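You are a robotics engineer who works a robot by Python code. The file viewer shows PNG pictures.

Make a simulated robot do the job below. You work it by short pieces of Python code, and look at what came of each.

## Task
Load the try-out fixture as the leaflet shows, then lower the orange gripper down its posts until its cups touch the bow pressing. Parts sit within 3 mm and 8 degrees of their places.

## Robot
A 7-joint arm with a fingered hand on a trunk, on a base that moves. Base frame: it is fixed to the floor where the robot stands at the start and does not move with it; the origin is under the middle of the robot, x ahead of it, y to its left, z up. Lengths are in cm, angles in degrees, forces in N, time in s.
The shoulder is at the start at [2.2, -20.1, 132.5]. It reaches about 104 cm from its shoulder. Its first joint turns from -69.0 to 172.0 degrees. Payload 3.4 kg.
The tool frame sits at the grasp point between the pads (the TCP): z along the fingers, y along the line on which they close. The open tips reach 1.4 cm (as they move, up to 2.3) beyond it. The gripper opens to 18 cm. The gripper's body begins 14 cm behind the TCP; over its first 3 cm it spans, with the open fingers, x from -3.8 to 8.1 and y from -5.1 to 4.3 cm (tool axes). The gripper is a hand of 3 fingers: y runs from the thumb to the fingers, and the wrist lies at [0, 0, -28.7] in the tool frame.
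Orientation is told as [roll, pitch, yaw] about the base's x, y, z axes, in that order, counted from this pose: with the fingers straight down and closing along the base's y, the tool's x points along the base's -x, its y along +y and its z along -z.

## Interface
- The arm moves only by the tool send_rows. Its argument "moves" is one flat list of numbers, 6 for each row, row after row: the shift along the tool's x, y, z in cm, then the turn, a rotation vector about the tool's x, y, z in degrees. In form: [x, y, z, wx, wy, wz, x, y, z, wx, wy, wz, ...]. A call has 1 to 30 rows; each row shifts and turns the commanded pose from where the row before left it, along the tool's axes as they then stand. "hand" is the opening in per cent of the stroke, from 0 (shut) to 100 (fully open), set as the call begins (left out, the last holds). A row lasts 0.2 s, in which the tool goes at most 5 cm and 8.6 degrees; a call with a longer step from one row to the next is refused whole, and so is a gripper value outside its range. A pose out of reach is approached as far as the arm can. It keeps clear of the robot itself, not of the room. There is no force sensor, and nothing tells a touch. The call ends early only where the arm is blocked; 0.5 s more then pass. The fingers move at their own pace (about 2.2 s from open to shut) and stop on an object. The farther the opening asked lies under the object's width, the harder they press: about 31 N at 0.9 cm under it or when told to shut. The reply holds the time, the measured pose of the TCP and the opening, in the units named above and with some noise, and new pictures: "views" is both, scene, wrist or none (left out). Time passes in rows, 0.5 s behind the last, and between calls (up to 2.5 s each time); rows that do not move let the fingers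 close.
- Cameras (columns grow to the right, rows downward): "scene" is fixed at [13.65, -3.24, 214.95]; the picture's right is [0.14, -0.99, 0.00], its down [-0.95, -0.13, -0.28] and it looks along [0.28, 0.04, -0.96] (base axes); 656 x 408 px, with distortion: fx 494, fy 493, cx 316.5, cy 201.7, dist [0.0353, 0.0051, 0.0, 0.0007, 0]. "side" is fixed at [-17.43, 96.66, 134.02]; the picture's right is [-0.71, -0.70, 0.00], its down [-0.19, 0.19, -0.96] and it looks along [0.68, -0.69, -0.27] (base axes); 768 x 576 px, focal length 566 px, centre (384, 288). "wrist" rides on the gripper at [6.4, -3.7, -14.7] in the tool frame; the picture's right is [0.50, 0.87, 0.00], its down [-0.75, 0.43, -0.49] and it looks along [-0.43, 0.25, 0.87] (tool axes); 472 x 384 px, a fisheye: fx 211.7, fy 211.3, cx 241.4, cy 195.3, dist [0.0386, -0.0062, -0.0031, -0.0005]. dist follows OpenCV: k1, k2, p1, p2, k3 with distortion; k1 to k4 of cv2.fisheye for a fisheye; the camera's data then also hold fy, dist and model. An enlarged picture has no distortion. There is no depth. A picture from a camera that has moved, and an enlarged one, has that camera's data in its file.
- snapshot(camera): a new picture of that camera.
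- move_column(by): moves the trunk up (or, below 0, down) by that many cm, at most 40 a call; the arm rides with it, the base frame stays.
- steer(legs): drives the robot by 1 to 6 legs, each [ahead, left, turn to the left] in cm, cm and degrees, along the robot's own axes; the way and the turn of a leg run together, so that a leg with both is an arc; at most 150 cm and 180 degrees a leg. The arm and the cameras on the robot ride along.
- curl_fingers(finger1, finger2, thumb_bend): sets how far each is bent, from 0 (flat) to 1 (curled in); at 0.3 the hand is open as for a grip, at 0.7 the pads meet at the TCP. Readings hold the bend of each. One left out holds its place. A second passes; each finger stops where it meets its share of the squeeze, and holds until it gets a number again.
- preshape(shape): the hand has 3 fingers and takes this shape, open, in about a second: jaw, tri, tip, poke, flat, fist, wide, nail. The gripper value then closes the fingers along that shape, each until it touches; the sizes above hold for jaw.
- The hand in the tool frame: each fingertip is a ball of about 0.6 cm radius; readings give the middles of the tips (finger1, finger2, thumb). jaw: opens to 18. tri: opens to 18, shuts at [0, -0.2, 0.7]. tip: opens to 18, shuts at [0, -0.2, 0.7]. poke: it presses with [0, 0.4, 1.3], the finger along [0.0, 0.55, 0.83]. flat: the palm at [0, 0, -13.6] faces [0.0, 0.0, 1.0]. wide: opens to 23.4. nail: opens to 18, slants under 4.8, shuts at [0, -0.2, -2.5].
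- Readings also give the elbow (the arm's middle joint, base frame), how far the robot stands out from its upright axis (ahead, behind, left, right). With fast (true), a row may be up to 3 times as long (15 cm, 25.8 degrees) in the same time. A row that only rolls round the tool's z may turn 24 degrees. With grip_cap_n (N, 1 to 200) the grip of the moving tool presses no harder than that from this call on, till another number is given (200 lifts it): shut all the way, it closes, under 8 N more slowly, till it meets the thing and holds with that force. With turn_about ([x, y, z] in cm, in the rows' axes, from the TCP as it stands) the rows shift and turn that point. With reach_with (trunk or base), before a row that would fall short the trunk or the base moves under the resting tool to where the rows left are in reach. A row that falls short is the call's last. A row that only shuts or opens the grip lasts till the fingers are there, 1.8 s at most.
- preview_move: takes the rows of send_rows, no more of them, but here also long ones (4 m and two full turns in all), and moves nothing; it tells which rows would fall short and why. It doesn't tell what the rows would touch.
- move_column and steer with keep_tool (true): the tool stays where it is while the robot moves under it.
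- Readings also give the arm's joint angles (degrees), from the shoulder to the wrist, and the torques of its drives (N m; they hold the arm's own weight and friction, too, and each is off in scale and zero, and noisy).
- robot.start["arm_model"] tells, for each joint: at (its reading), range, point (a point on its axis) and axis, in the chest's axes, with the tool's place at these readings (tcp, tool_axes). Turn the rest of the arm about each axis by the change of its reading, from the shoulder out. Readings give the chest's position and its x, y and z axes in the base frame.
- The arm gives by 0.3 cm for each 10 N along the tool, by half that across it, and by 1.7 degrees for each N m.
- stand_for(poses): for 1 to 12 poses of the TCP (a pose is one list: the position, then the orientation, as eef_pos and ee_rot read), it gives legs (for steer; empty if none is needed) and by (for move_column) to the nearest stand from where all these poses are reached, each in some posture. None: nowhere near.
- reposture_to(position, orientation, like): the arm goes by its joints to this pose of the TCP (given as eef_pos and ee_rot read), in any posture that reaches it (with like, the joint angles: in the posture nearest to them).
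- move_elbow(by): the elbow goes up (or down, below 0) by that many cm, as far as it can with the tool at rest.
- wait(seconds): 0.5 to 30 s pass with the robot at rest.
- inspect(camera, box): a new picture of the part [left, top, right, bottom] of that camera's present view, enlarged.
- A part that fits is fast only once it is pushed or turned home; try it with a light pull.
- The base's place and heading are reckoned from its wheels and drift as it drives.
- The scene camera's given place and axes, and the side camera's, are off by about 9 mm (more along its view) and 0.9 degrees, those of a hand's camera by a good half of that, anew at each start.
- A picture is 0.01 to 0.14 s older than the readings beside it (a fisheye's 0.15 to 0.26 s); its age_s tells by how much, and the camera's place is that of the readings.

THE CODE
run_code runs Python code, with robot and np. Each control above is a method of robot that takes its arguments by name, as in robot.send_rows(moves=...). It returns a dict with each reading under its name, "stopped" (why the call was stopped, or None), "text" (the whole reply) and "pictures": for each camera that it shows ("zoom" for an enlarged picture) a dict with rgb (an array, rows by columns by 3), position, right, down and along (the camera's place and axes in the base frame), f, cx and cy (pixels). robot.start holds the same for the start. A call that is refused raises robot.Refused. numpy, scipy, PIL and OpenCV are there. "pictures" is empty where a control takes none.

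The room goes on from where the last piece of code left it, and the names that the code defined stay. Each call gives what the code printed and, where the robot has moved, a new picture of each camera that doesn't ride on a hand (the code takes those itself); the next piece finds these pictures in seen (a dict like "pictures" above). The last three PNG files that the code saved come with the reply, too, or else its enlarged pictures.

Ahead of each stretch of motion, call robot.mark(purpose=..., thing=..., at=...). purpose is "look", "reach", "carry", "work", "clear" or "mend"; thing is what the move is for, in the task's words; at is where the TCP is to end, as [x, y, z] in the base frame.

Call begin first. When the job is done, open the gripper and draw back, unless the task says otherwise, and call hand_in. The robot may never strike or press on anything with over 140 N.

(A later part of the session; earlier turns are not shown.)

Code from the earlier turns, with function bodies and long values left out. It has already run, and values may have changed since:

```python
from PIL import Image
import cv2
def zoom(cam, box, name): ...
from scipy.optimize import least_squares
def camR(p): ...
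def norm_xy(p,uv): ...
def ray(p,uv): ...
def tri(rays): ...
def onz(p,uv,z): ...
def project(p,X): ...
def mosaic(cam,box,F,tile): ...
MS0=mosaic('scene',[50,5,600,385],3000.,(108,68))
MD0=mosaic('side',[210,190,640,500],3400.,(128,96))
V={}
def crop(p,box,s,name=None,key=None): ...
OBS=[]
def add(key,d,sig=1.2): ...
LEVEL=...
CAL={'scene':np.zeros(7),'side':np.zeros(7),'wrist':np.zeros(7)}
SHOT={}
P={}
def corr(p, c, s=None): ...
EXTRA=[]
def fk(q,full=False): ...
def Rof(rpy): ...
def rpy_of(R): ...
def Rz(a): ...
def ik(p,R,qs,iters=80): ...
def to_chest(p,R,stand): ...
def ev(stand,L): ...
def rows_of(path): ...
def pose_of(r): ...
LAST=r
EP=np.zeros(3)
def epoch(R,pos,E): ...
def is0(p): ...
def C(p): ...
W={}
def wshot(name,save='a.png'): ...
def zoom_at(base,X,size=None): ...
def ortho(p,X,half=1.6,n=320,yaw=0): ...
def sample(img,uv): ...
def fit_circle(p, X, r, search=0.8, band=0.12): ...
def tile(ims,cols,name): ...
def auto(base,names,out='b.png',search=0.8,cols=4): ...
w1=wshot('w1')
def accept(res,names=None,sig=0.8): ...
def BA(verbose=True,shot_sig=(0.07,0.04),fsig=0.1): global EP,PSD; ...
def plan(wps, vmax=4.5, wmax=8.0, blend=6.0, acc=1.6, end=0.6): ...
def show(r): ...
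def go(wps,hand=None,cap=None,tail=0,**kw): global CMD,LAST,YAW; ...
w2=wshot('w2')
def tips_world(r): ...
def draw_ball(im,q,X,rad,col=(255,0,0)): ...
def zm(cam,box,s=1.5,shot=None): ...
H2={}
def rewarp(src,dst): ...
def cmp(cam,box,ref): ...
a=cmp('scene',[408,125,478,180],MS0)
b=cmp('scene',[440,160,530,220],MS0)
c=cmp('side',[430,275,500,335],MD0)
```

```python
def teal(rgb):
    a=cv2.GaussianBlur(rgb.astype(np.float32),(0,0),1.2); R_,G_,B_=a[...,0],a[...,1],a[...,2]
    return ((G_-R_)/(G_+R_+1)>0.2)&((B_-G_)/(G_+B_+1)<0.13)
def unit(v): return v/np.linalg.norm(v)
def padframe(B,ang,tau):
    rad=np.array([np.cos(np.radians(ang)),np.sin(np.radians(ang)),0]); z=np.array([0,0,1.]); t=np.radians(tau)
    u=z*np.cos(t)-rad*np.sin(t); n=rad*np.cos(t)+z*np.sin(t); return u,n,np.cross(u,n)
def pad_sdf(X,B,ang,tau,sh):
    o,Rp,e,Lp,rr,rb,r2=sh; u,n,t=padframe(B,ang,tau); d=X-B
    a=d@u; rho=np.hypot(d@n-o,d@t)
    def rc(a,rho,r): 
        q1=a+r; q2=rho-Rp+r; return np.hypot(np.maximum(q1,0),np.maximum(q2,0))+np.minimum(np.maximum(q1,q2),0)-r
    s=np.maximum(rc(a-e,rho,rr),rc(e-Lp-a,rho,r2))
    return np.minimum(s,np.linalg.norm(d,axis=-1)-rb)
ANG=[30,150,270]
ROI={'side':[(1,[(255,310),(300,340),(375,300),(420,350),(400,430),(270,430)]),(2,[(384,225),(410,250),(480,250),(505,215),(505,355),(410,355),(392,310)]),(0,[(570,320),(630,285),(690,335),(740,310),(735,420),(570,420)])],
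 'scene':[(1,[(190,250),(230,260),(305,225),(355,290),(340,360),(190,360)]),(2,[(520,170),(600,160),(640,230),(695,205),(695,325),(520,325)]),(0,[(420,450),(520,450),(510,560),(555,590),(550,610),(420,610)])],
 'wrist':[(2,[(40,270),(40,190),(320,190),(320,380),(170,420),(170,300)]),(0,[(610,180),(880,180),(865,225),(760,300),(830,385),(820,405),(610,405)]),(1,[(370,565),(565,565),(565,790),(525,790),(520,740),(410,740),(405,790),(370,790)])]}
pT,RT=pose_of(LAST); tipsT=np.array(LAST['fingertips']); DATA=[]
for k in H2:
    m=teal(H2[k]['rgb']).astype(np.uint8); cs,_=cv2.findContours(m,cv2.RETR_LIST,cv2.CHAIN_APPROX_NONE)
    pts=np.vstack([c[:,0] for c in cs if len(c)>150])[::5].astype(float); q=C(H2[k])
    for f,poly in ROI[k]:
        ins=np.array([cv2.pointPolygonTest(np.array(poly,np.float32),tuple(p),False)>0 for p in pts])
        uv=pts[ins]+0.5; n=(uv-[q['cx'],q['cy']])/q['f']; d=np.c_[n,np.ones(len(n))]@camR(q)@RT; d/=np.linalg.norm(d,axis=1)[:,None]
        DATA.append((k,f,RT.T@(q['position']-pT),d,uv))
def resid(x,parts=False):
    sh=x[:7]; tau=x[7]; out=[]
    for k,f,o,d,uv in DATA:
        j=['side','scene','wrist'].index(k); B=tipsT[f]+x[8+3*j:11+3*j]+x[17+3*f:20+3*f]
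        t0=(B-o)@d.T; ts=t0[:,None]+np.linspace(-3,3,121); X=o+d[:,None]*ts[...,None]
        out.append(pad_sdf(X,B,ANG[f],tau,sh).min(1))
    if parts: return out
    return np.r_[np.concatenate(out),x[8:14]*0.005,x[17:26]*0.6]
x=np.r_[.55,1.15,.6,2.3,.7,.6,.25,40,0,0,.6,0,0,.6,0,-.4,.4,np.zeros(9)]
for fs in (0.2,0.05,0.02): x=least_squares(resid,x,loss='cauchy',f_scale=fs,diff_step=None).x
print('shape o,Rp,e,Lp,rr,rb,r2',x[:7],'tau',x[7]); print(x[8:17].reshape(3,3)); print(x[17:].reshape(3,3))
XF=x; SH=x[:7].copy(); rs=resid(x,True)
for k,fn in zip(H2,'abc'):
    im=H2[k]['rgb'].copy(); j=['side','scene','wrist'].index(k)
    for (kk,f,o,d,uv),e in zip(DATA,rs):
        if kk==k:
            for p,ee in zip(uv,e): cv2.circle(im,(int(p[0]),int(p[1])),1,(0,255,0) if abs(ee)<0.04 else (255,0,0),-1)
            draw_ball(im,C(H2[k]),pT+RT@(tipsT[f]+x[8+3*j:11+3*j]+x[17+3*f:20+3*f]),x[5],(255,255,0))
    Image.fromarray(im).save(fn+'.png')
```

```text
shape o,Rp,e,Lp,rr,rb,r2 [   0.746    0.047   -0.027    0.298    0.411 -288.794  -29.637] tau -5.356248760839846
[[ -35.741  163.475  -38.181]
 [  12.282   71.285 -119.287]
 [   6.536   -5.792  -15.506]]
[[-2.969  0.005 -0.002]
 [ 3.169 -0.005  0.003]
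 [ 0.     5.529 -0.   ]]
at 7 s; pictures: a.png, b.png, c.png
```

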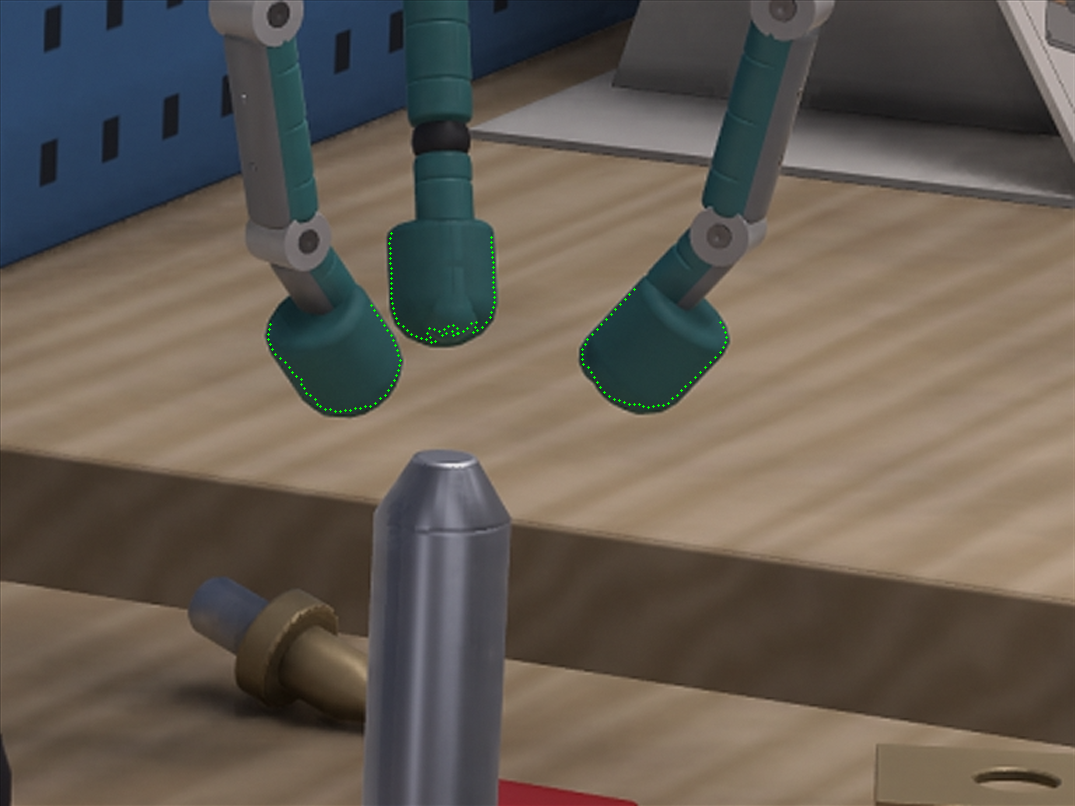

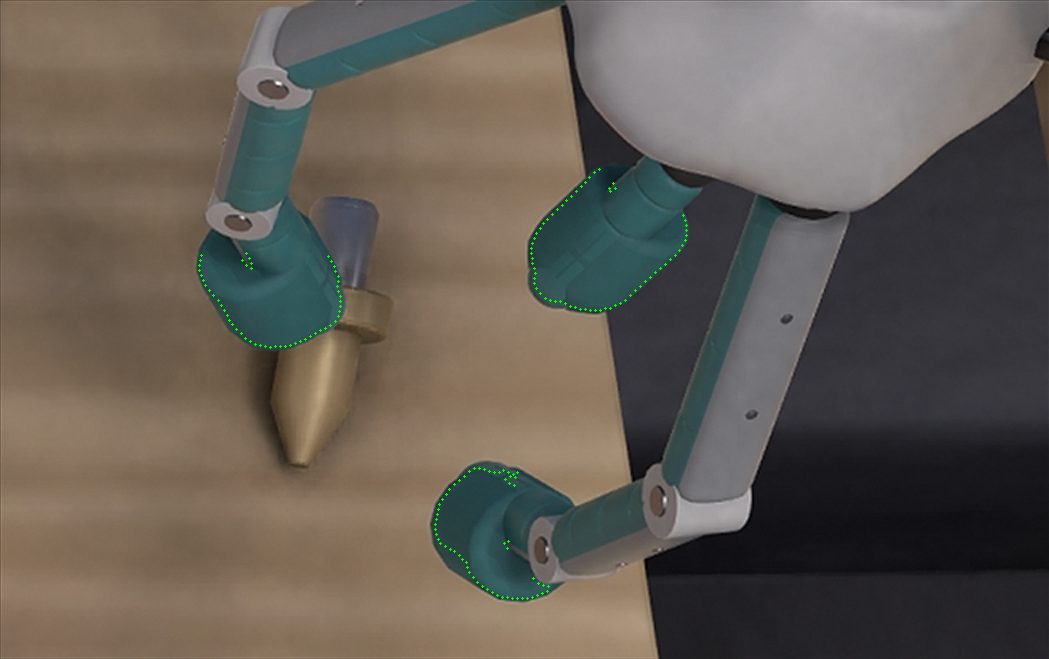

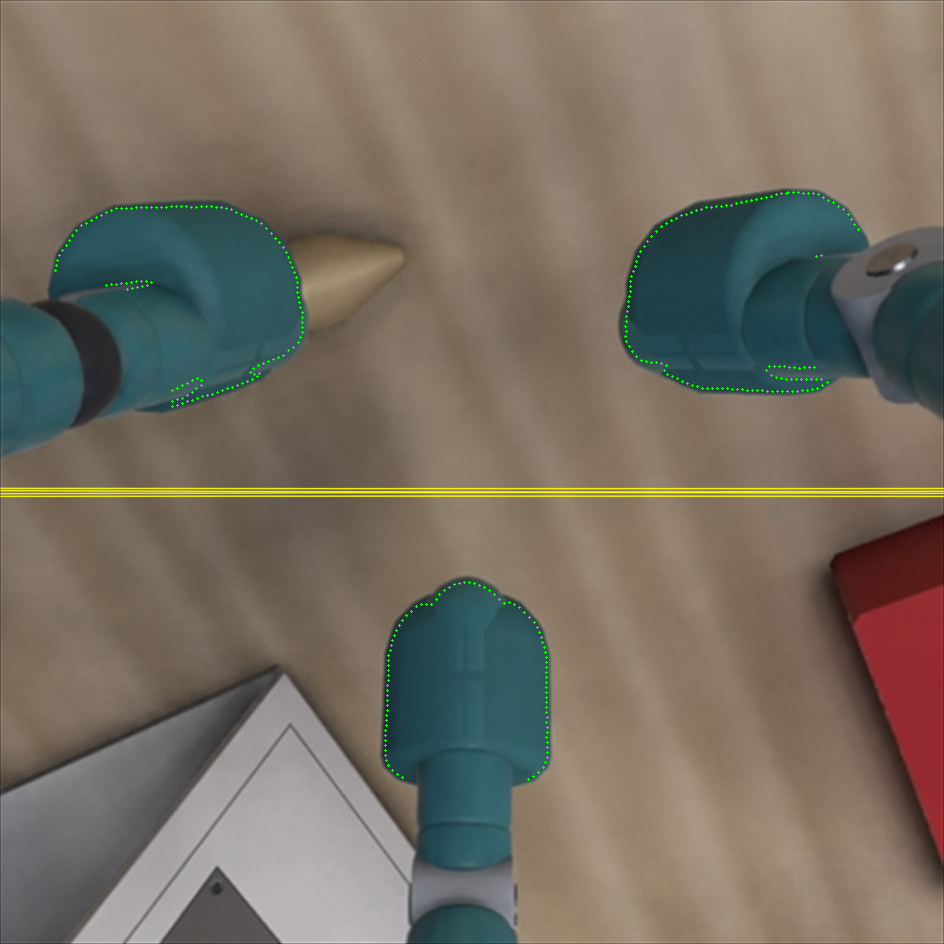

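```python
def edge_pts(rgb,step=5):
    a=cv2.GaussianBlur(rgb.astype(np.float32),(0,0),1.2); m=((a[...,1]-a[...,0]>9)&(a[...,2]-a[...,1]<22)).astype(np.uint8)
    m=cv2.morphologyEx(m,cv2.MORPH_CLOSE,np.ones((7,7),np.uint8))
    cs,_=cv2.findContours(m,cv2.RETR_EXTERNAL,cv2.CHAIN_APPROX_NONE); out=[]
    for c in cs:
        if len(c)<150: continue
        c=c[:,0].astype(float); t=np.roll(c,-6,0)-np.roll(c,6,0); t/=np.linalg.norm(t,axis=1)[:,None]+1e-9; n=np.c_[t[:,1],-t[:,0]]
        c,n=c[::step]+0.5,n[::step]; s=np.arange(-5,5.01,0.25)
        I=sample(a,c[:,None]+n[:,None]*s[None,:,None]); g=np.linalg.norm(np.gradient(I,axis=1),axis=2); g=cv2.GaussianBlur(g,(9,1),2)
        out.append(c+n*s[g.argmax(1)][:,None])
    return np.vstack(out)
DATA=[]
for k in H2:
    pts=edge_pts(H2[k]['rgb']); q=C(H2[k])
    for f,poly in ROI[k]:
        ins=np.array([cv2.pointPolygonTest(np.array(poly,np.float32),tuple(p),False)>0 for p in pts])
        uv=pts[ins]; n=(uv-[q['cx'],q['cy']])/q['f']; d=np.c_[n,np.ones(len(n))]@camR(q)@RT; d/=np.linalg.norm(d,axis=1)[:,None]
        DATA.append((k,f,RT.T@(q['position']-pT),d,uv))
x=np.r_[.55,1.15,.6,2.3,.7,.6,.25,40,0,0,.6,0,0,.6,0,-.4,.4,np.zeros(9)]
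lo=np.r_[.2,.9,.1,1.8,.2,.55,.05,25,-2*np.ones(9),-.2*np.ones(9)]; hi=np.r_[.9,1.4,1.,3,1.1,.7,.5,55,2*np.ones(9),.2*np.ones(9)]
for fs in (0.2,0.05,0.02): x=least_squares(resid,x,bounds=(lo,hi),loss='cauchy',f_scale=fs,x_scale=hi-lo).x
print('shape o,Rp,e,Lp,rr,rb,r2',x[:7],'tau',x[7]); print(x[8:17].reshape(3,3)); print(x[17:].reshape(3,3))
XF=x; SH=x[:7].copy(); rs=resid(x,True)
for k,fn in zip(H2,'abc'):
    im=H2[k]['rgb'].copy(); j=['side','scene','wrist'].index(k)
    for (kk,f,o,d,uv),e in zip(DATA,rs):
        if kk==k:
            for p,ee in zip(uv,e): cv2.circle(im,(int(p[0]),int(p[1])),1,(0,255,0) if abs(ee)<0.04 else (255,0,0),-1)
            draw_ball(im,C(H2[k]),pT+RT@(tipsT[f]+x[8+3*j:11+3*j]+x[17+3*f:20+3*f]),x[5],(255,255,0))
    Image.fromarray(im).save(fn+'.png')
```

```text
shape o,Rp,e,Lp,rr,rb,r2 [0.538 1.159 0.581 2.641 0.995 0.615 0.321] tau 38.68492239216054
[[-0.751  2.    -0.025]
 [-0.018  0.302 -1.071]
 [-0.032 -0.672  0.302]]
[[ 0.105  0.005 -0.004]
 [ 0.007 -0.012  0.011]
 [-0.029  0.153 -0.182]]
at 7 s; pictures: a.png, b.png, c.png
```

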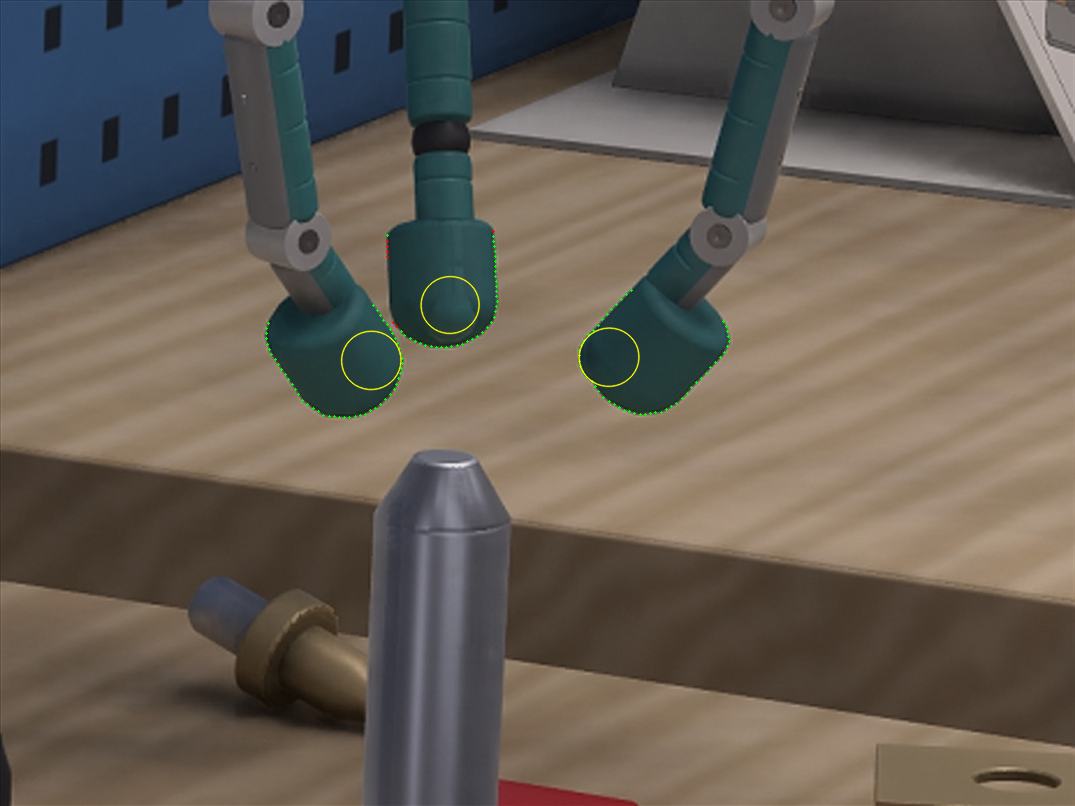

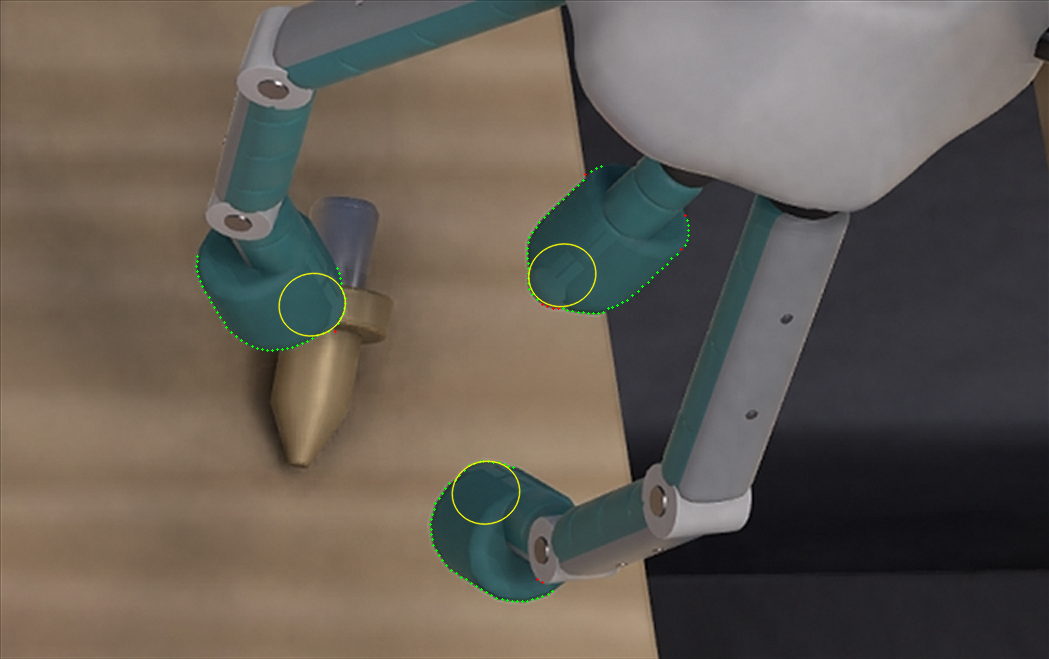

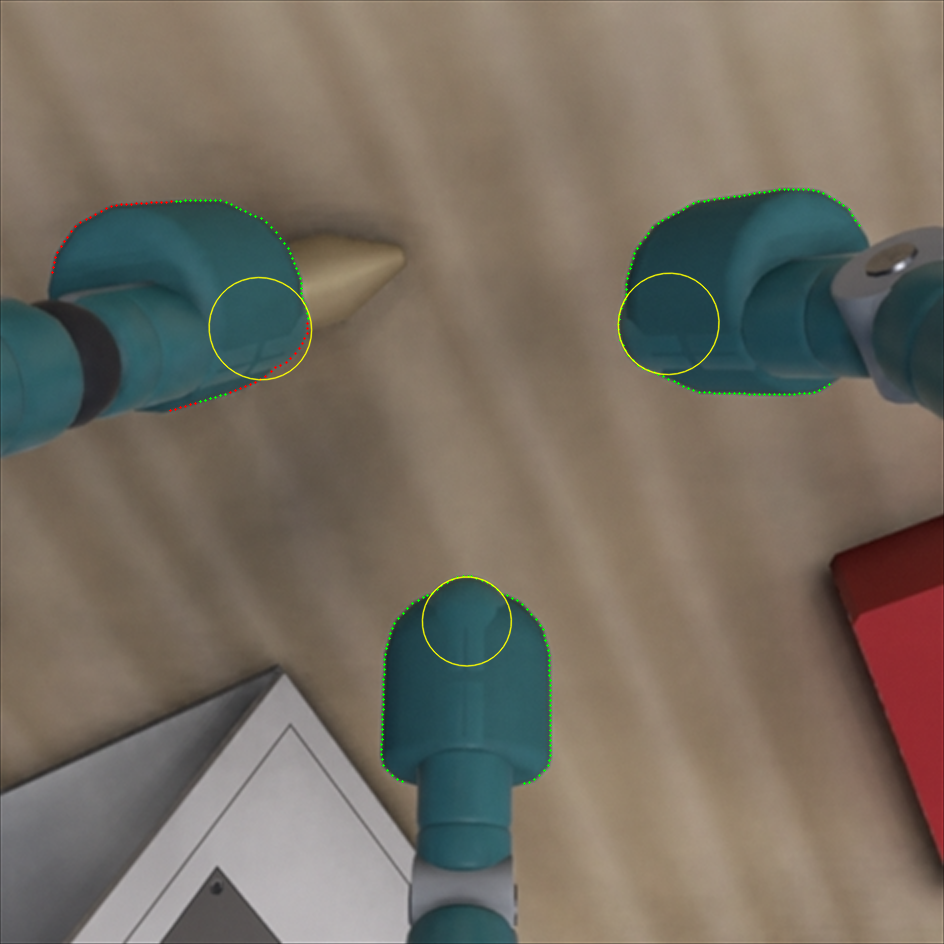

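```python
def resid(x,parts=False):
    sh=x[:7]; out=[]
    for k,f,o,d,uv in DATA:
        j=['side','scene','wrist'].index(k); B=tipsT[f]+x[8+3*j:11+3*j]+x[17+3*f:20+3*f]
        t0=(B-o)@d.T; ts=t0[:,None]+np.linspace(-3,3,121); X=o+d[:,None]*ts[...,None]
        out.append(pad_sdf(X,B,ANG[f],x[26+f],sh).min(1))
    if parts: return out
    return np.r_[np.concatenate(out),x[8:14]*0.02,x[17:26]*0.3]
x=np.r_[XF[:8],0,0,.6,0,0,.6,XF[14:17],np.zeros(9),39,39,34]
lo=np.r_[.2,.9,.1,1.8,.2,.55,.05,25,-2*np.ones(9),-.3*np.ones(9),20,20,20]; hi=np.r_[.9,1.4,1.,3,1.15,.7,.5,55,2*np.ones(9),.3*np.ones(9),55,55,55]
for fs in (0.2,0.05,0.02): x=least_squares(resid,x,bounds=(lo,hi),loss='cauchy',f_scale=fs,x_scale=hi-lo).x
print('shape o,Rp,e,Lp,rr,rb,r2',x[:7],'tau',x[26:]); print(x[8:17].reshape(3,3)); print(x[17:26].reshape(3,3))
XF=x; SH=x[:7].copy(); rs=resid(x,True)
print([ (d[0],d[1],round(float(np.sqrt(np.mean(np.minimum(e**2,.01)))),3)) for d,e in zip(DATA,rs)])
ims=[]
for k,fn in zip(H2,'abc'):
    im=H2[k]['rgb'].copy(); j=['side','scene','wrist'].index(k)
    for (kk,f,o,d,uv),e in zip(DATA,rs):
        if kk==k:
            for p,ee in zip(uv,e): cv2.circle(im,(int(p[0]),int(p[1])),1,(0,255,0) if abs(ee)<0.04 else (255,0,0),-1)
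            draw_ball(im,C(H2[k]),pT+RT@(tipsT[f]+x[8+3*j:11+3*j]+x[17+3*f:20+3*f]),x[5],(255,255,0))
    ims.append(im)
Image.fromarray(ims[2]).save('a.png')
r2=auto(w2,['capT','bowL','redS','redL','bowS','boltFR','boltNR'],'b.png',search=1.2)
```

```text
shape o,Rp,e,Lp,rr,rb,r2 [0.54  1.167 0.58  2.659 0.986 0.618 0.306] tau [38.986 39.004 24.77 ]
[[-0.433  0.499  0.344]
 [-0.119 -0.25  -0.136]
 [-0.097 -0.618  0.457]]
[[ 0.132 -0.005 -0.015]
 [-0.009 -0.022  0.001]
 [-0.024  0.031  0.015]]
[('side', 1, 0.028), ('side', 2, 0.012), ('side', 0, 0.007), ('scene', 1, 0.015), ('scene', 2, 0.011), ('scene', 0, 0.021), ('wrist', 2, 0.008), ('wrist', 0, 0.007), ('wrist', 1, 0.005)]
capT d [-0.143  0.045] r 0.894 e 0.009
bowL d [-0.033 -0.003] r 0.789 e 0.016
redS d [-0.118  0.063] r 0.647 e 0.004
redL d [-0.051 -0.011] r 0.768 e 0.006
bowS d [-0.044  0.04 ] r 0.683 e 0.013
boltFR d [ 0.083 -0.332] r 0.567 e 0.019
boltNR d [ 0.158 -0.228] r 0.523 e 0.028
at 7 s; pictures: a.png, b.png
```

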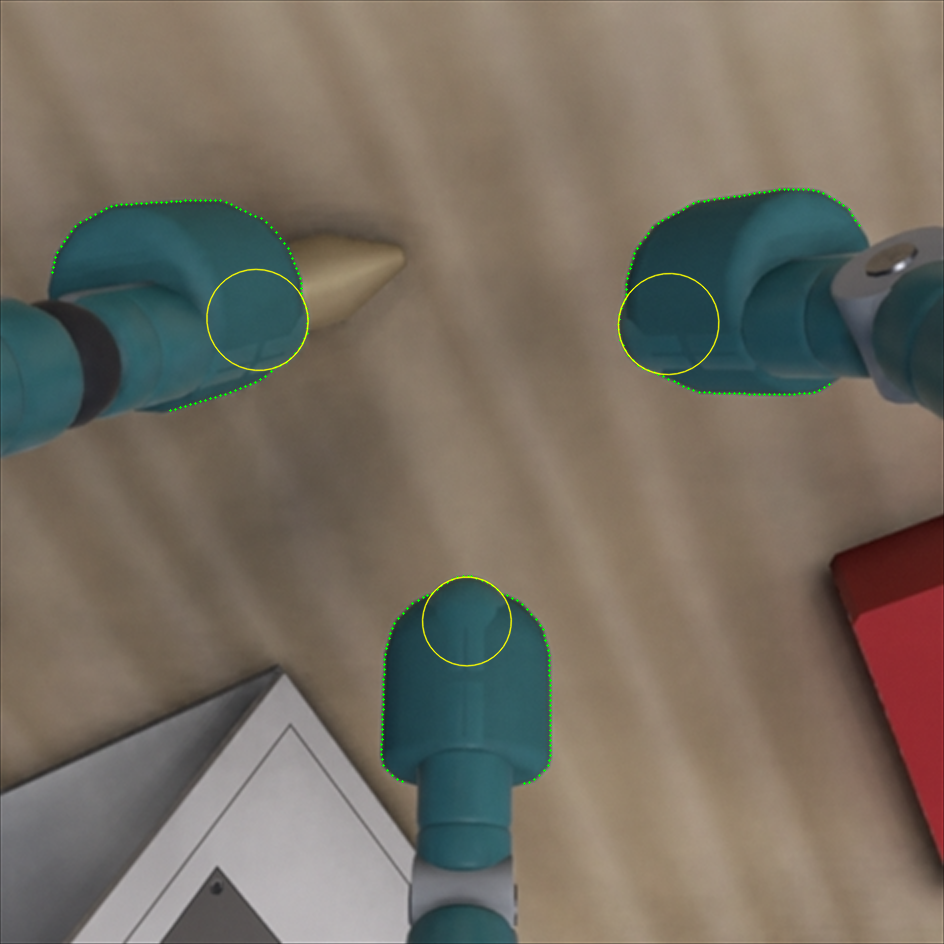

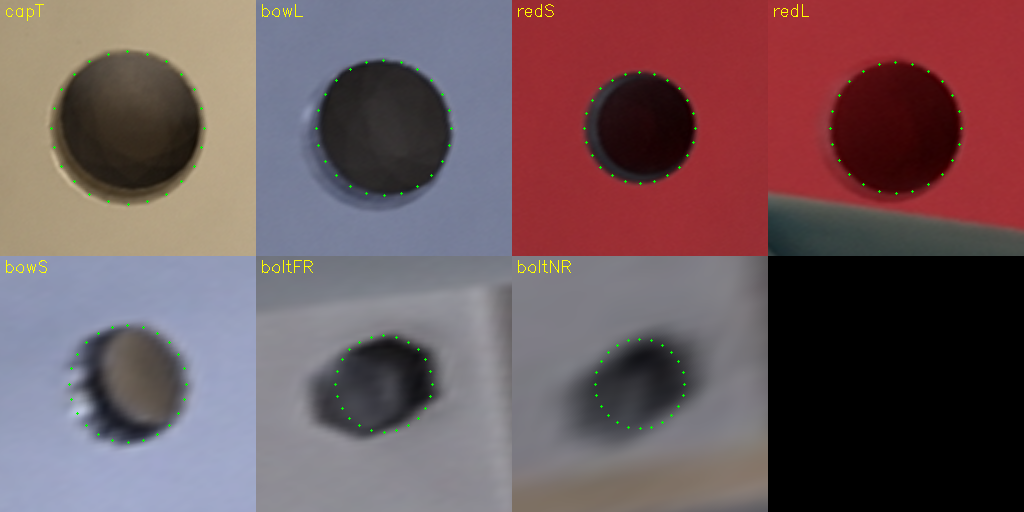

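```python
import inspect as _i
ATT=[]   # points fixed to the hand in a shot: (name, shot, world point by the readings)
def BA(verbose=True,shot_sig=(0.07,0.04),fsig=0.1):
    global EP,PSD
    names=sorted({o[1] for o in OBS if sum(1 for q in OBS if q[1]==o[1])>=2 or o[1] in P})
    obs=[o for o in OBS if o[1] in names]
    shots=sorted({V[o[0]]['shot'] for o in obs if 'shot' in V[o[0]]}|{a[1] for a in ATT})
    for n in names:
        if n not in P: P[n]=tri([ray(C(o[0]),o[2]) for o in obs if o[1]==n])[0]
    cams=['scene','side','wrist']
    x0=np.concatenate([CAL[c] for c in cams]+[EP]+[SHOT.get(s,np.zeros(6)) for s in shots]+[P[n] for n in names])
    ns=24+6*len(shots); idx={n:i for i,n in enumerate(names)}
    gk=lambda k:(V[k]['cam'],V[k].get('shot',''))
    grp={}
    for k in sorted({gk(o[0]) for o in obs}):
        oo=[o for o in obs if gk(o[0])==k]; p=V[oo[0][0]]
        grp[k]=(np.array([idx[o[1]] for o in oo]),np.array([norm_xy(V[o[0]],o[2]) for o in oo]),np.array([o[3]/V[o[0]]['f'] for o in oo]),camR(p),np.array(p['position'],float),is0(p))
    pri=np.array([.55,.55,.55,.5,.5,.9,fsig]*2+[.32,.32,.32,.35,.35,.5,fsig]+[.4,.4,.5])
    rv=lambda v:cv2.Rodrigues(np.radians(v))[0]
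    def res(x,parts=False):
        X=x[ns:].reshape(-1,3); out=[]; d={}
        for k in grp:
            ii,nn,sg,R,pos,z=grp[k]; c=x[7*cams.index(k[0]):][:7]
            pos=pos+R.T@c[3:6]; R=rv(c[:3])@R
            if k[1]:
                s=x[24+6*shots.index(k[1]):][:6]; pos=pos+s[3:]; R=R@rv(s[:3])
            if z: R,pos=epoch(R,pos,x[21:24])
            cc=(X[ii]-pos)@R.T; e=(cc[:,:2]/cc[:,2:]*(1+c[6]/100)-nn)/sg[:,None]; d[k]=e
            out.append(e.ravel())
        if parts: return d
        out.append(x[:24]/pri)
        out.append((x[24:ns].reshape(-1,6)/np.array([shot_sig[0]]*3+[shot_sig[1]]*3)).ravel())
        for g in LEVEL:
            z=np.array([X[idx[n],2] for n in g if n in idx])
            if len(z)>1: out.append((z-z.mean())/0.02)
        for fn in EXTRA: out.append(np.atleast_1d(fn(lambda n:X[idx[n]])))
        for n,sh,X0,sg in ATT:
            s=x[24+6*shots.index(sh):][:6]; c0=np.array(W[sh]['position'])
            out.append((X[idx[n]]-(c0+s[3:]+rv(s[:3]).T@(X0-c0)))/sg)
        return np.concatenate(out)
    sol=least_squares(res,x0,method='trf',x_scale='jac',max_nfev=10); x=sol.x
    cov=np.linalg.inv(sol.jac.T@sol.jac); sd=np.sqrt(np.diag(cov))
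    for i,c in enumerate(cams): CAL[c]=x[7*i:7*i+7].copy()
    EP=x[21:24].copy()
    for i,s in enumerate(shots): SHOT[s]=x[24+6*i:30+6*i].copy()
    PSD={}
    for n in names: P[n]=x[ns+3*idx[n]:][:3].copy(); PSD[n]=sd[ns+3*idx[n]:][:3]
    print('chi2 %.1f'%(2*sol.cost),'dof',len(sol.fun)-len(x),'EP',EP)
    for i,c in enumerate(cams): print(c,CAL[c],'+-',sd[7*i:7*i+6])
    for s in shots: print(s,SHOT[s])
    d=res(x,True)
    for k in grp:
        for j,i in enumerate(grp[k][0]):
            if np.abs(d[k][j]).max()>2.2: print('  big',k,names[i],d[k][j])
    if verbose:
        for n in (names if verbose is True else verbose): print(n,P[n],PSD[n])
true_tips=tipsT+XF[17:26].reshape(3,3); true_tips[:,:2]-=true_tips[:,:2].mean(0); print(true_tips)
for j,k in enumerate(['side','scene','wrist']):
    V['h2'+k]=H2[k]
    for f in range(3):
        uv=project(C(H2[k]),pT+RT@(tipsT[f]+XF[8+3*j:11+3*j]+XF[17+3*f:20+3*f]))[0]
        OBS.append(('h2'+k,'tip%d_w2'%f,uv,1.2))
for f in range(3):
    P['tip%d_w2'%f]=pT+RT@true_tips[f]; ATT.append(('tip%d_w2'%f,'w2',pT+RT@true_tips[f],0.02))
accept(r2,['capT','redS'],0.8); accept(r2,['bowS'],1.0); accept(r2,['bowL','redL'],2.5); accept(r2,['boltFR','boltNR'],2.5)
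BA(['pinT','pinB','holeL','holeR','postL','postR','bowS','bowL','flNL','capT','capB'])
```

```text
[[ 2.522  1.481  0.715]
 [-2.528  1.463  0.721]
 [ 0.007 -2.944  0.745]]
chi2 53.7 dof 194 EP [-0.018 -0.125 -0.288]
scene [-0.139  0.143  0.068 -0.623 -0.012  0.067  0.   ] +- [0.103 0.1   0.112 0.238 0.226 0.244]
side [ 0.285  0.019 -0.798 -0.426 -0.171  0.481  0.014] +- [0.058 0.112 0.085 0.297 0.143 0.345]
wrist [-0.016 -0.103  0.28   0.551  0.391 -0.823 -0.011] +- [0.077 0.112 0.089 0.038 0.029 0.059]
w0 [ 0.048 -0.012 -0.018 -0.003 -0.006 -0.01 ]
w1 [ 0.011 -0.006  0.027 -0.002 -0.012  0.004]
w2 [-0.041 -0.008 -0.015  0.003  0.013  0.006]
pinT [ 73.241 -46.379  91.57 ] [0.102 0.062 0.124]
pinB [ 71.577 -25.712  91.69 ] [0.079 0.071 0.084]
holeL [40.798 32.375 94.312] [0.146 0.139 0.071]
holeR [44.479  7.642 94.313] [0.103 0.093 0.07 ]
postL [ 39.463  41.261 105.515] [0.158 0.154 0.067]
postR [ 45.821  -1.271 105.519] [0.081 0.075 0.064]
bowS [ 49.82  -12.183  88.404] [0.076 0.067 0.063]
bowL [ 56.725 -36.187  88.394] [0.053 0.053 0.062]
flNL [ 42.369 -10.218  86.223] [0.087 0.083 0.073]
capT [ 60.544 -46.705  87.779] [0.052 0.051 0.059]
capB [ 66.126 -10.708  87.764] [0.08  0.061 0.06 ]
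at 7 s; pictures: none, as the robot has not moved
```

```python
# pin: origin at the collar's underside, axis toward the nose. dims: rs,Ls,Rc,Tc,rn,Ln,Lk,rt
def pin_prof(D):
    rs,Ls,Rc,Tc,rn,Ln,Lk,rt=D
    return [[(-Ls,rs-.06),(-Ls+.06,rs),(0,rs)],[(0,Rc-.04),(.04,Rc),(Tc-.04,Rc),(Tc,Rc-.04)],[(Tc,rn),(Tc+Ln,rn),(Tc+Ln+Lk,rt)]]
TH=np.linspace(0,2*np.pi,48,endpoint=False)
def rev_parts(O,a,prof):
    a=unit(a); e1=unit(np.cross(a,[0.3,0.9,0.1])); e2=np.cross(a,e1); c=np.cos(TH)[:,None]*e1+np.sin(TH)[:,None]*e2
    return [np.vstack([O+a*s+r*c for s,r in part]) for part in prof]
def hulls(q,parts): return [cv2.convexHull(project(q,X).astype(np.float32),returnPoints=False).ravel() for X in parts]
def sil_dist(q,parts,uv):
    ds=[]
    for X in parts:
        U=project(q,X); h=U[cv2.convexHull(U.astype(np.float32),returnPoints=False).ravel()]
        t=np.roll(h,-1,0)-h; L=np.linalg.norm(t,axis=1); k=L>1e-4; h,t=h[k],t[k]/L[k,None]; n=np.c_[t[:,1],-t[:,0]]
        if np.mean(np.sum(n*(h-h.mean(0)),1))<0: n=-n
        ds.append((uv@n.T-np.sum(h*n,1)).max(1))
    return np.min(ds,0)
def sil_samples(q,parts,step=5):
    out=[];nn=[]
    for X in parts:
        U=project(q,X); h=U[cv2.convexHull(U.astype(np.float32),returnPoints=False).ravel()]; h=np.vstack([h,h[:1]])
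        s=np.r_[0,np.cumsum(np.linalg.norm(np.diff(h,axis=0),axis=1))]; ss=np.arange(0,s[-1],step)
        f=lambda z:np.c_[np.interp(z%s[-1],s,h[:,0]),np.interp(z%s[-1],s,h[:,1])]
        p=f(ss); t=f(ss+1)-f(ss-1); t/=np.linalg.norm(t,axis=1)[:,None]; out.append(p); nn.append(np.c_[t[:,1],-t[:,0]])
    p=np.vstack(out); n=np.vstack(nn); k=sil_dist(q,parts,p)>-0.3
    h,w=q['rgb'].shape[:2]; k&=(p[:,0]>3)&(p[:,1]>3)&(p[:,0]<w-3)&(p[:,1]<h-3)
    return p[k],n[k]
def tealmask(rgb,d=9):
    a=cv2.GaussianBlur(rgb.astype(np.float32),(0,0),1.2); m=((a[...,1]-a[...,0]>9)&(a[...,2]-a[...,1]<22)).astype(np.uint8)
    return cv2.dilate(m,np.ones((d,d),np.uint8))
def fit_sil(views,model,x0,prior,searches=(14,8,4,3),excl={},out='a.png',scale=1.0,quiet=False):
    x=np.array(x0,float); x00=x.copy(); Q=[C(v) for v in views]; M=[]
    for i,v in enumerate(views):
        m=tealmask(v['rgb'])
        for poly in excl.get(i,[]): cv2.fillPoly(m,[np.array(poly,np.int32)],1)
        M.append(m)
    A=[cv2.GaussianBlur(v['rgb'].astype(np.float32),(0,0),1.0) for v in views]
    E=[np.zeros((0,2))]*len(views)
    for sr in searches:
        E=[]
        for q,a,m in zip(Q,A,M):
            p,n=sil_samples(q,model(x)); k=m[p[:,1].astype(int),p[:,0].astype(int)]==0; p,n=p[k],n[k]
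            if len(p)==0: E.append(p); continue
            s=np.arange(-sr,sr+.01,.25); I=sample(a,p[:,None]+n[:,None]*s[None,:,None])
            g=cv2.GaussianBlur(np.linalg.norm(np.gradient(I,axis=1),axis=2),(9,1),2); j=(g*np.exp(-(s/sr)**2*.5)).argmax(1); k=g.max(1)>0.35
            j=np.array([max(0,jj-3)+gg[max(0,jj-3):jj+4].argmax() for jj,gg in zip(j,g)])
            E.append((p+n*s[j][:,None])[k])
        f=lambda x:np.r_[np.concatenate([sil_dist(q,model(x),e) for q,e in zip(Q,E) if len(e)]),(x-x00)/prior]
        sol=least_squares(f,x,loss='cauchy',f_scale=max(1.0,sr/4),diff_step=None,jac='3-point',x_scale=np.minimum(prior,1)); x=sol.x
    ims=[]
    for q,v,e in zip(Q,views,E):
        im=v['rgb'].copy(); p,n=sil_samples(q,model(x),4)
        for pp in p: cv2.circle(im,(int(pp[0]),int(pp[1])),0,(0,255,0),-1)
        lo=np.maximum(p.min(0)-70,0).astype(int); hi=(p.max(0)+70).astype(int); ims.append(cv2.resize(im[lo[1]:hi[1],lo[0]:hi[0]],None,fx=scale,fy=scale,interpolation=cv2.INTER_LINEAR))
        if len(e) and not quiet: print(v['cam'],len(e),'med px',np.round(np.median(np.abs(sil_dist(q,model(x),e))),2))
    tile(ims,len(ims),out); return x
def axis(az,el): 
    az,el=np.radians([az,el]); return np.array([np.cos(el)*np.cos(az),np.cos(el)*np.sin(az),np.sin(el)])
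tipX,e1=tri([ray(C(H2['scene']),(298,465)),ray(C(H2['wrist']),(404,257))])
stubX,e2=tri([ray(C(H2['scene']),(344,208)),ray(C(H2['side']),(210,598))]); print(tipX,e1,stubX,e2,np.linalg.norm(tipX-stubX))
a=unit(tipX-stubX); az,el=np.degrees(np.arctan2(a[1],a[0])),np.degrees(np.arcsin(a[2]))
mod=lambda x:rev_parts(x[:3],axis(x[3],x[4]),pin_prof(x[5:13]))
xT=fit_sil([H2['scene'],H2['side'],H2['wrist']],mod,np.r_[stubX+a*1.8,az,el,.65,1.8,1.3,.75,.8,1.6,1.4,.2],np.r_[1,1,1,10,10,[.1]*8],excl={1:[[(358,400),(520,400),(520,806),(358,806)]]},scale=1.6)
print(xT)
vb=[zm('scene',[405,125,455,160],1.0),zm('side',[445,280,495,318],.7),zm('wrist',[255,240,315,300],1.5,'w2')]
modv=lambda x:rev_parts(x[:3],[0,0,1.],pin_prof(x[3:11]))
xB=fit_sil(vb,modv,np.r_[P['pinB']-[0,0,3.75],.5,1.8,1.3,.75,.6,1.6,1.4,.2],np.r_[1,1,1,[.1]*8],out='b.png',scale=1.3); print(xB)
```

```text
[ 75.216 -46.464  86.401] [0.009460853543406663, 0.009460853543407402] [ 80.496 -46.691  88.105] [0.012163470435518086, 0.012163470435493208] 5.552740850707789
scene 105 med px 0.46
side 95 med px 0.51
wrist 51 med px 0.64
[ 78.784 -46.671  87.432 176.681 -16.306   0.693   1.95    1.293   0.803   0.788   1.612   1.245   0.196]
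scene 78 med px 0.3
side 116 med px 0.5
wrist 166 med px 0.26
[ 71.551 -25.721  87.926   0.491   2.051   1.283   0.791   0.586   1.577   1.33    0.195]
at 7 s; pictures: b.png
```

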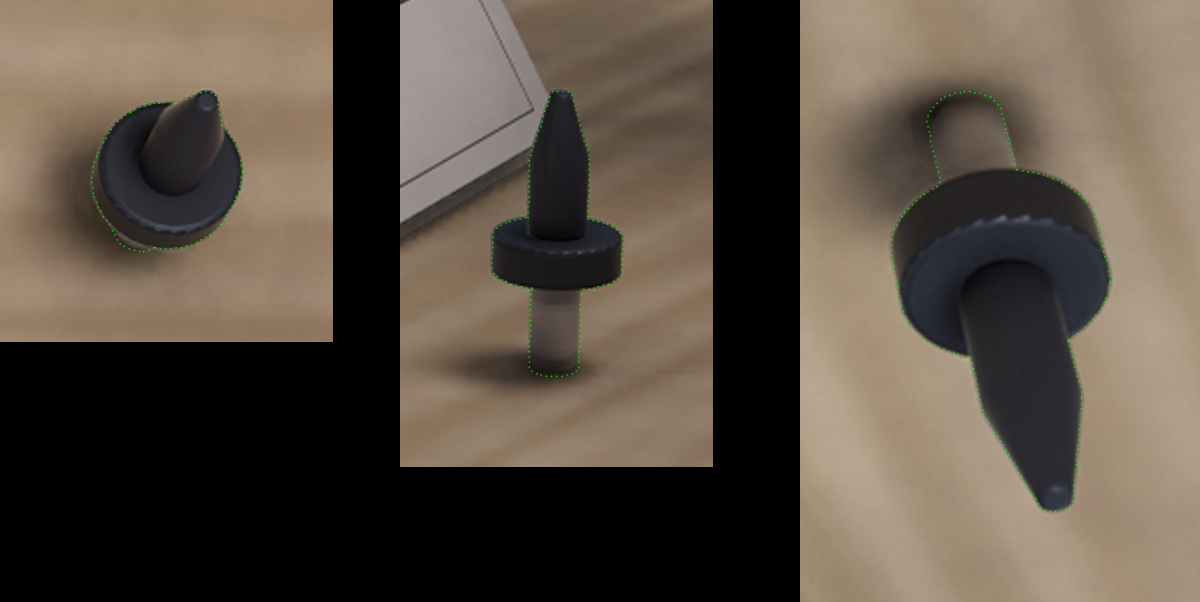

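```python
DT=np.array([.7,2.0,1.3,.8,.8,1.6,1.3,.2]); DB=np.array([.5,2.0,1.3,.8,.6,1.6,1.3,.2])
modT=lambda x:rev_parts(x[:3],axis(x[3],x[4]),pin_prof(DT))
xT=fit_sil([H2['scene'],H2['side'],H2['wrist']],modT,xT[:5],np.r_[1,1,1,10,10],searches=(4,3),excl={1:[[(358,400),(520,400),(520,806),(358,806)]]},scale=1.5,out='b.png'); print(xT)
robot.mark(purpose='mend',thing='tan locating pin, which has tipped over',at=[77.2,-45.2,87.9])
LAST=robot.curl_fingers(finger1=0.695,finger2=0.695,thumb_bend=0.545); show(LAST)
w3=wshot('w3',None)
H3={'side':zm('side',[476,238,540,296],1.4),'scene':zm('scene',[490,108,550,158],1.6),'wrist':zm('wrist',[150,115,295,245],2,'w3')}
Image.fromarray(H3['wrist']['rgb']).save('a.png'); Image.fromarray(H3['side']['rgb']).save('c.png')
```

```text
scene 108 med px 0.81
side 94 med px 0.48
wrist 50 med px 0.93
[ 78.786 -46.673  87.426 176.713 -16.402]
{'stopped': None, 'time': 7.8, 'eef_pos': [73.81, -46.56, 95.73], 'ee_rot': [0.0, 0.0, 44.3], 'width': 3.25, 'bend': [0.69, 0.69, 0.54], 'fingertips': [[0.71, 0.43, 0.76], [-0.67, 0.39, 0.69], [-0.09, -4.14, 0.7]], 'joint angles': [66.7, 109.6, -96.2, 58.1, -67.3, 70.3, 34.1], 'joint torques': [-1.28, 11.1, 8.21, -1.98, 0.93, -0.17, 0.18], 'elbow': [39.18, -42.53, 135.87], 'robot x, y, heading': [4.43, 3.59, 44.2], 'trunk travel left (down, up)': [-43.1, 11.1]}
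at 8 s; pictures: scene, side, a.png, c.png
```

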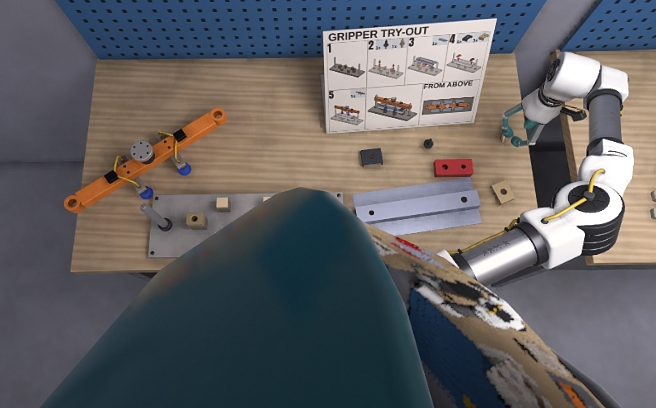

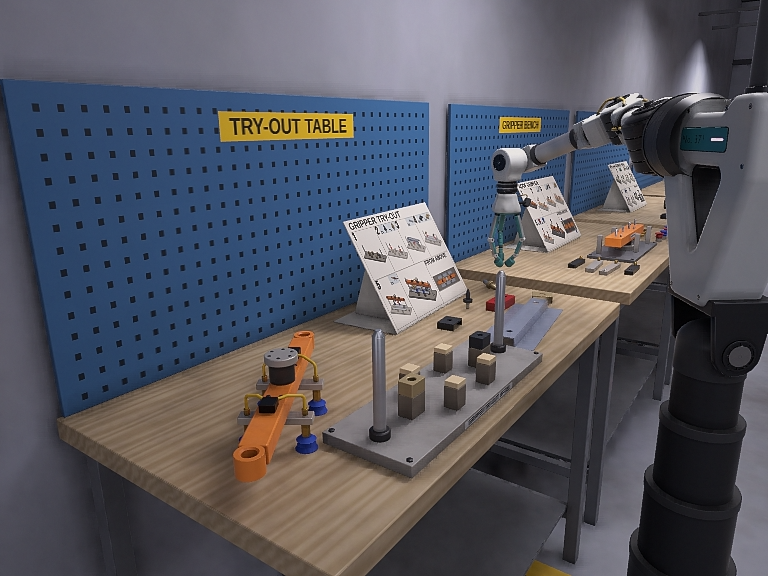

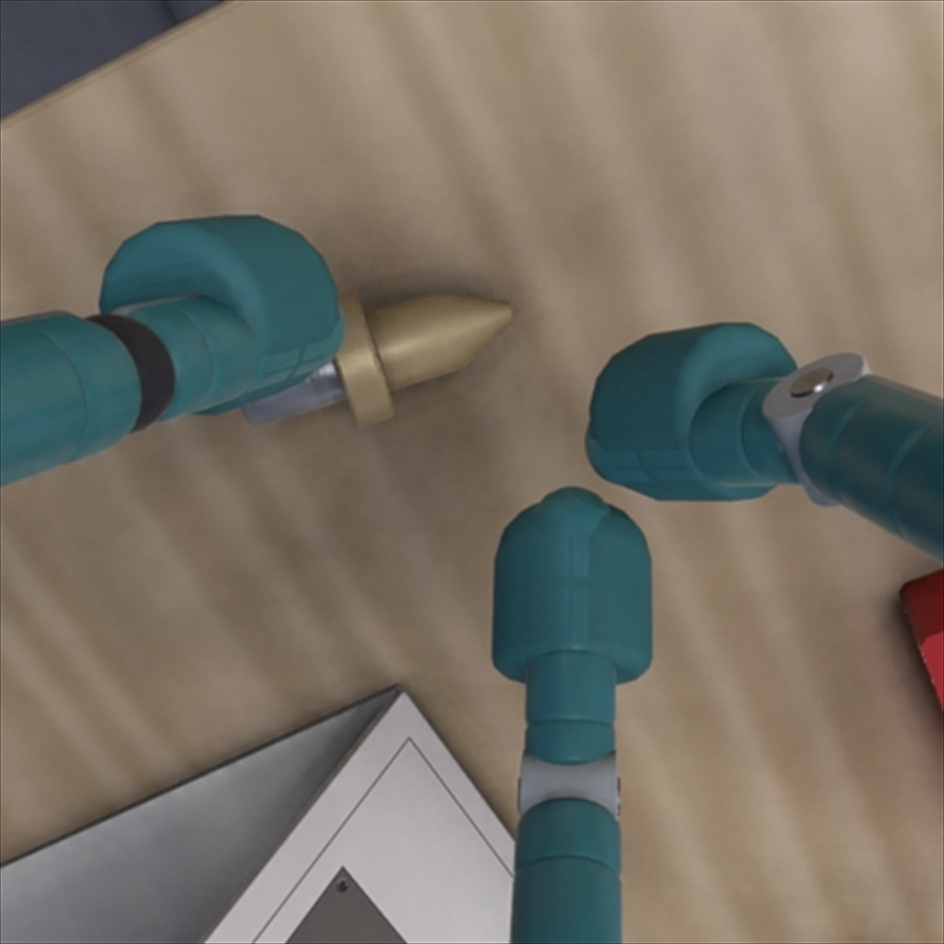

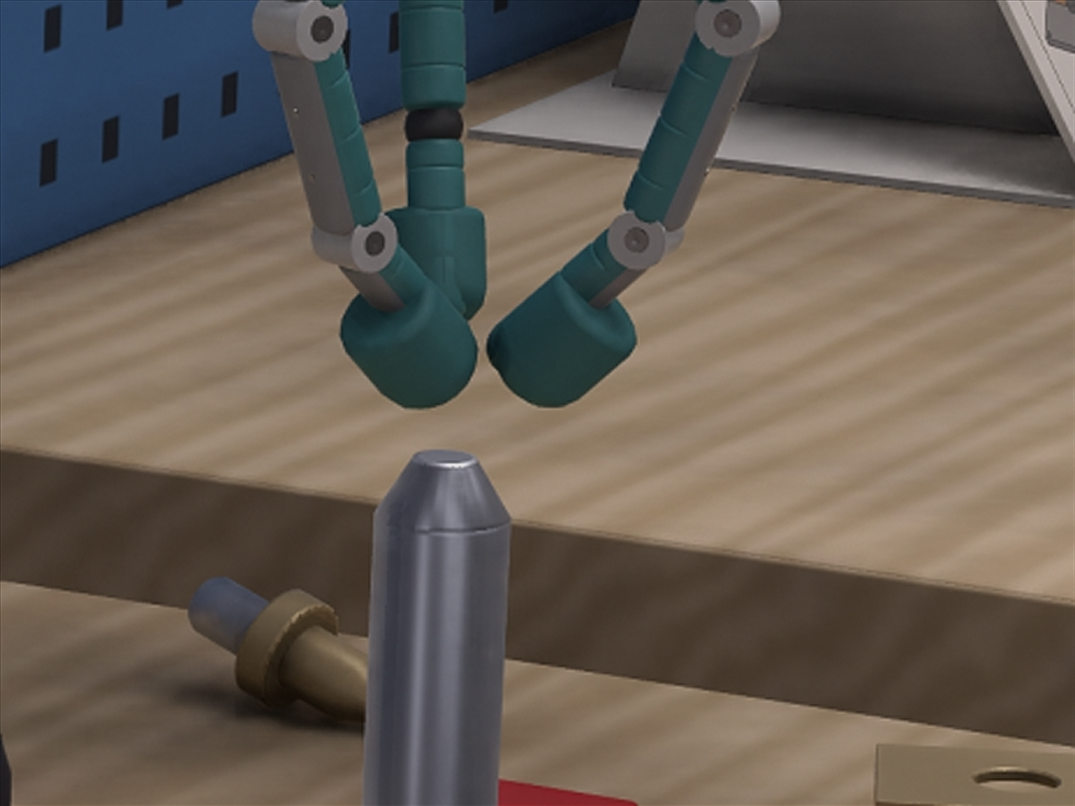

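```python
def tau_guess(f,r): return (np.interp(r,[.7,2.92,9.6],[47,39,-5]) if f<2 else np.interp(r,[.7,2.94,4.1,9.6],[36,24.8,19,-15]))
def fit_hand(views,r,verbose=True,free_shift=True):
    p,R=pose_of(r); tips=np.array(r['fingertips']); rr=np.hypot(tips[:,0],tips[:,1])
    x=np.r_[rr,tips[:,2],[tau_guess(f,rr[f]) for f in range(3)],np.zeros(3*len(views))]; x0=x.copy()
    rays=[]
    for v in views:
        q=C(v); uv=edge_pts(v['rgb'],6); n=(uv-[q['cx'],q['cy']])/q['f']; d=np.c_[n,np.ones(len(n))]@camR(q)@R; d/=np.linalg.norm(d,axis=1)[:,None]
        rays.append((R.T@(q['position']-p),d,uv))
    def Bs(x): return [np.array([x[f]*np.cos(np.radians(ANG[f])),x[f]*np.sin(np.radians(ANG[f])),x[3+f]]) for f in range(3)]
    def e1(x,j,d):
        o=rays[j][0]-x[9+3*j:12+3*j]; out=[]
        for f,B in enumerate(Bs(x)):
            ts=((B-o)@d.T)[:,None]+np.linspace(-3,3,81); out.append(pad_sdf(o+d[:,None]*ts[...,None],B,ANG[f],x[6+f],SH).min(1))
        return np.min(out,0)
    for th in (0.3,0.12,0.06):
        sel=[rays[j][1][np.abs(e1(x,j,rays[j][1]))<th] for j in range(len(views))]
        sg=np.r_[[.15]*3,[.1]*3,[20]*3,np.concatenate([[.02 if v['cam']=='wrist' else .3]*3 for v in views])]
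        x=least_squares(lambda x:np.r_[np.concatenate([e1(x,j,sel[j]) for j in range(len(views))]),(x-x0)/sg*0.02],x,loss='cauchy',f_scale=th/3,x_scale=sg).x
    if verbose:
        print('r',x[:3],'z',x[3:6],'tau',x[6:9]); print('shift (base axes)',x[9:].reshape(-1,3)@R.T,[len(s) for s in sel],[float(np.median(np.abs(e1(x,j,sel[j]))).round(3)) for j in range(len(views))])
    return x
xh=fit_hand([H3['wrist'],H3['side'],H3['scene']],LAST)
xT=fit_sil([H3['scene'],H3['side'],H3['wrist']],modT,xT[:5],np.r_[1,1,1,10,10],searches=(4,3),excl={1:[[(358,400),(520,400),(520,806),(358,806)]]},scale=1.2,out='b.png'); print(xT)
```

```text
r [0.864 0.88  4.216] z [0.687 0.668 0.699] tau [44.597 44.445 19.877]
shift (base axes) [[-0.023 -0.015  0.002]
 [-0.116  0.171 -0.003]
 [-0.189  0.155  0.274]] [263, 121, 159] [0.011, 0.009, 0.01]
scene 77 med px 1.21
side 93 med px 0.41
wrist 129 med px 1.14
[ 78.81  -46.736  87.395 175.956 -16.233]
at 8 s; pictures: b.png
```

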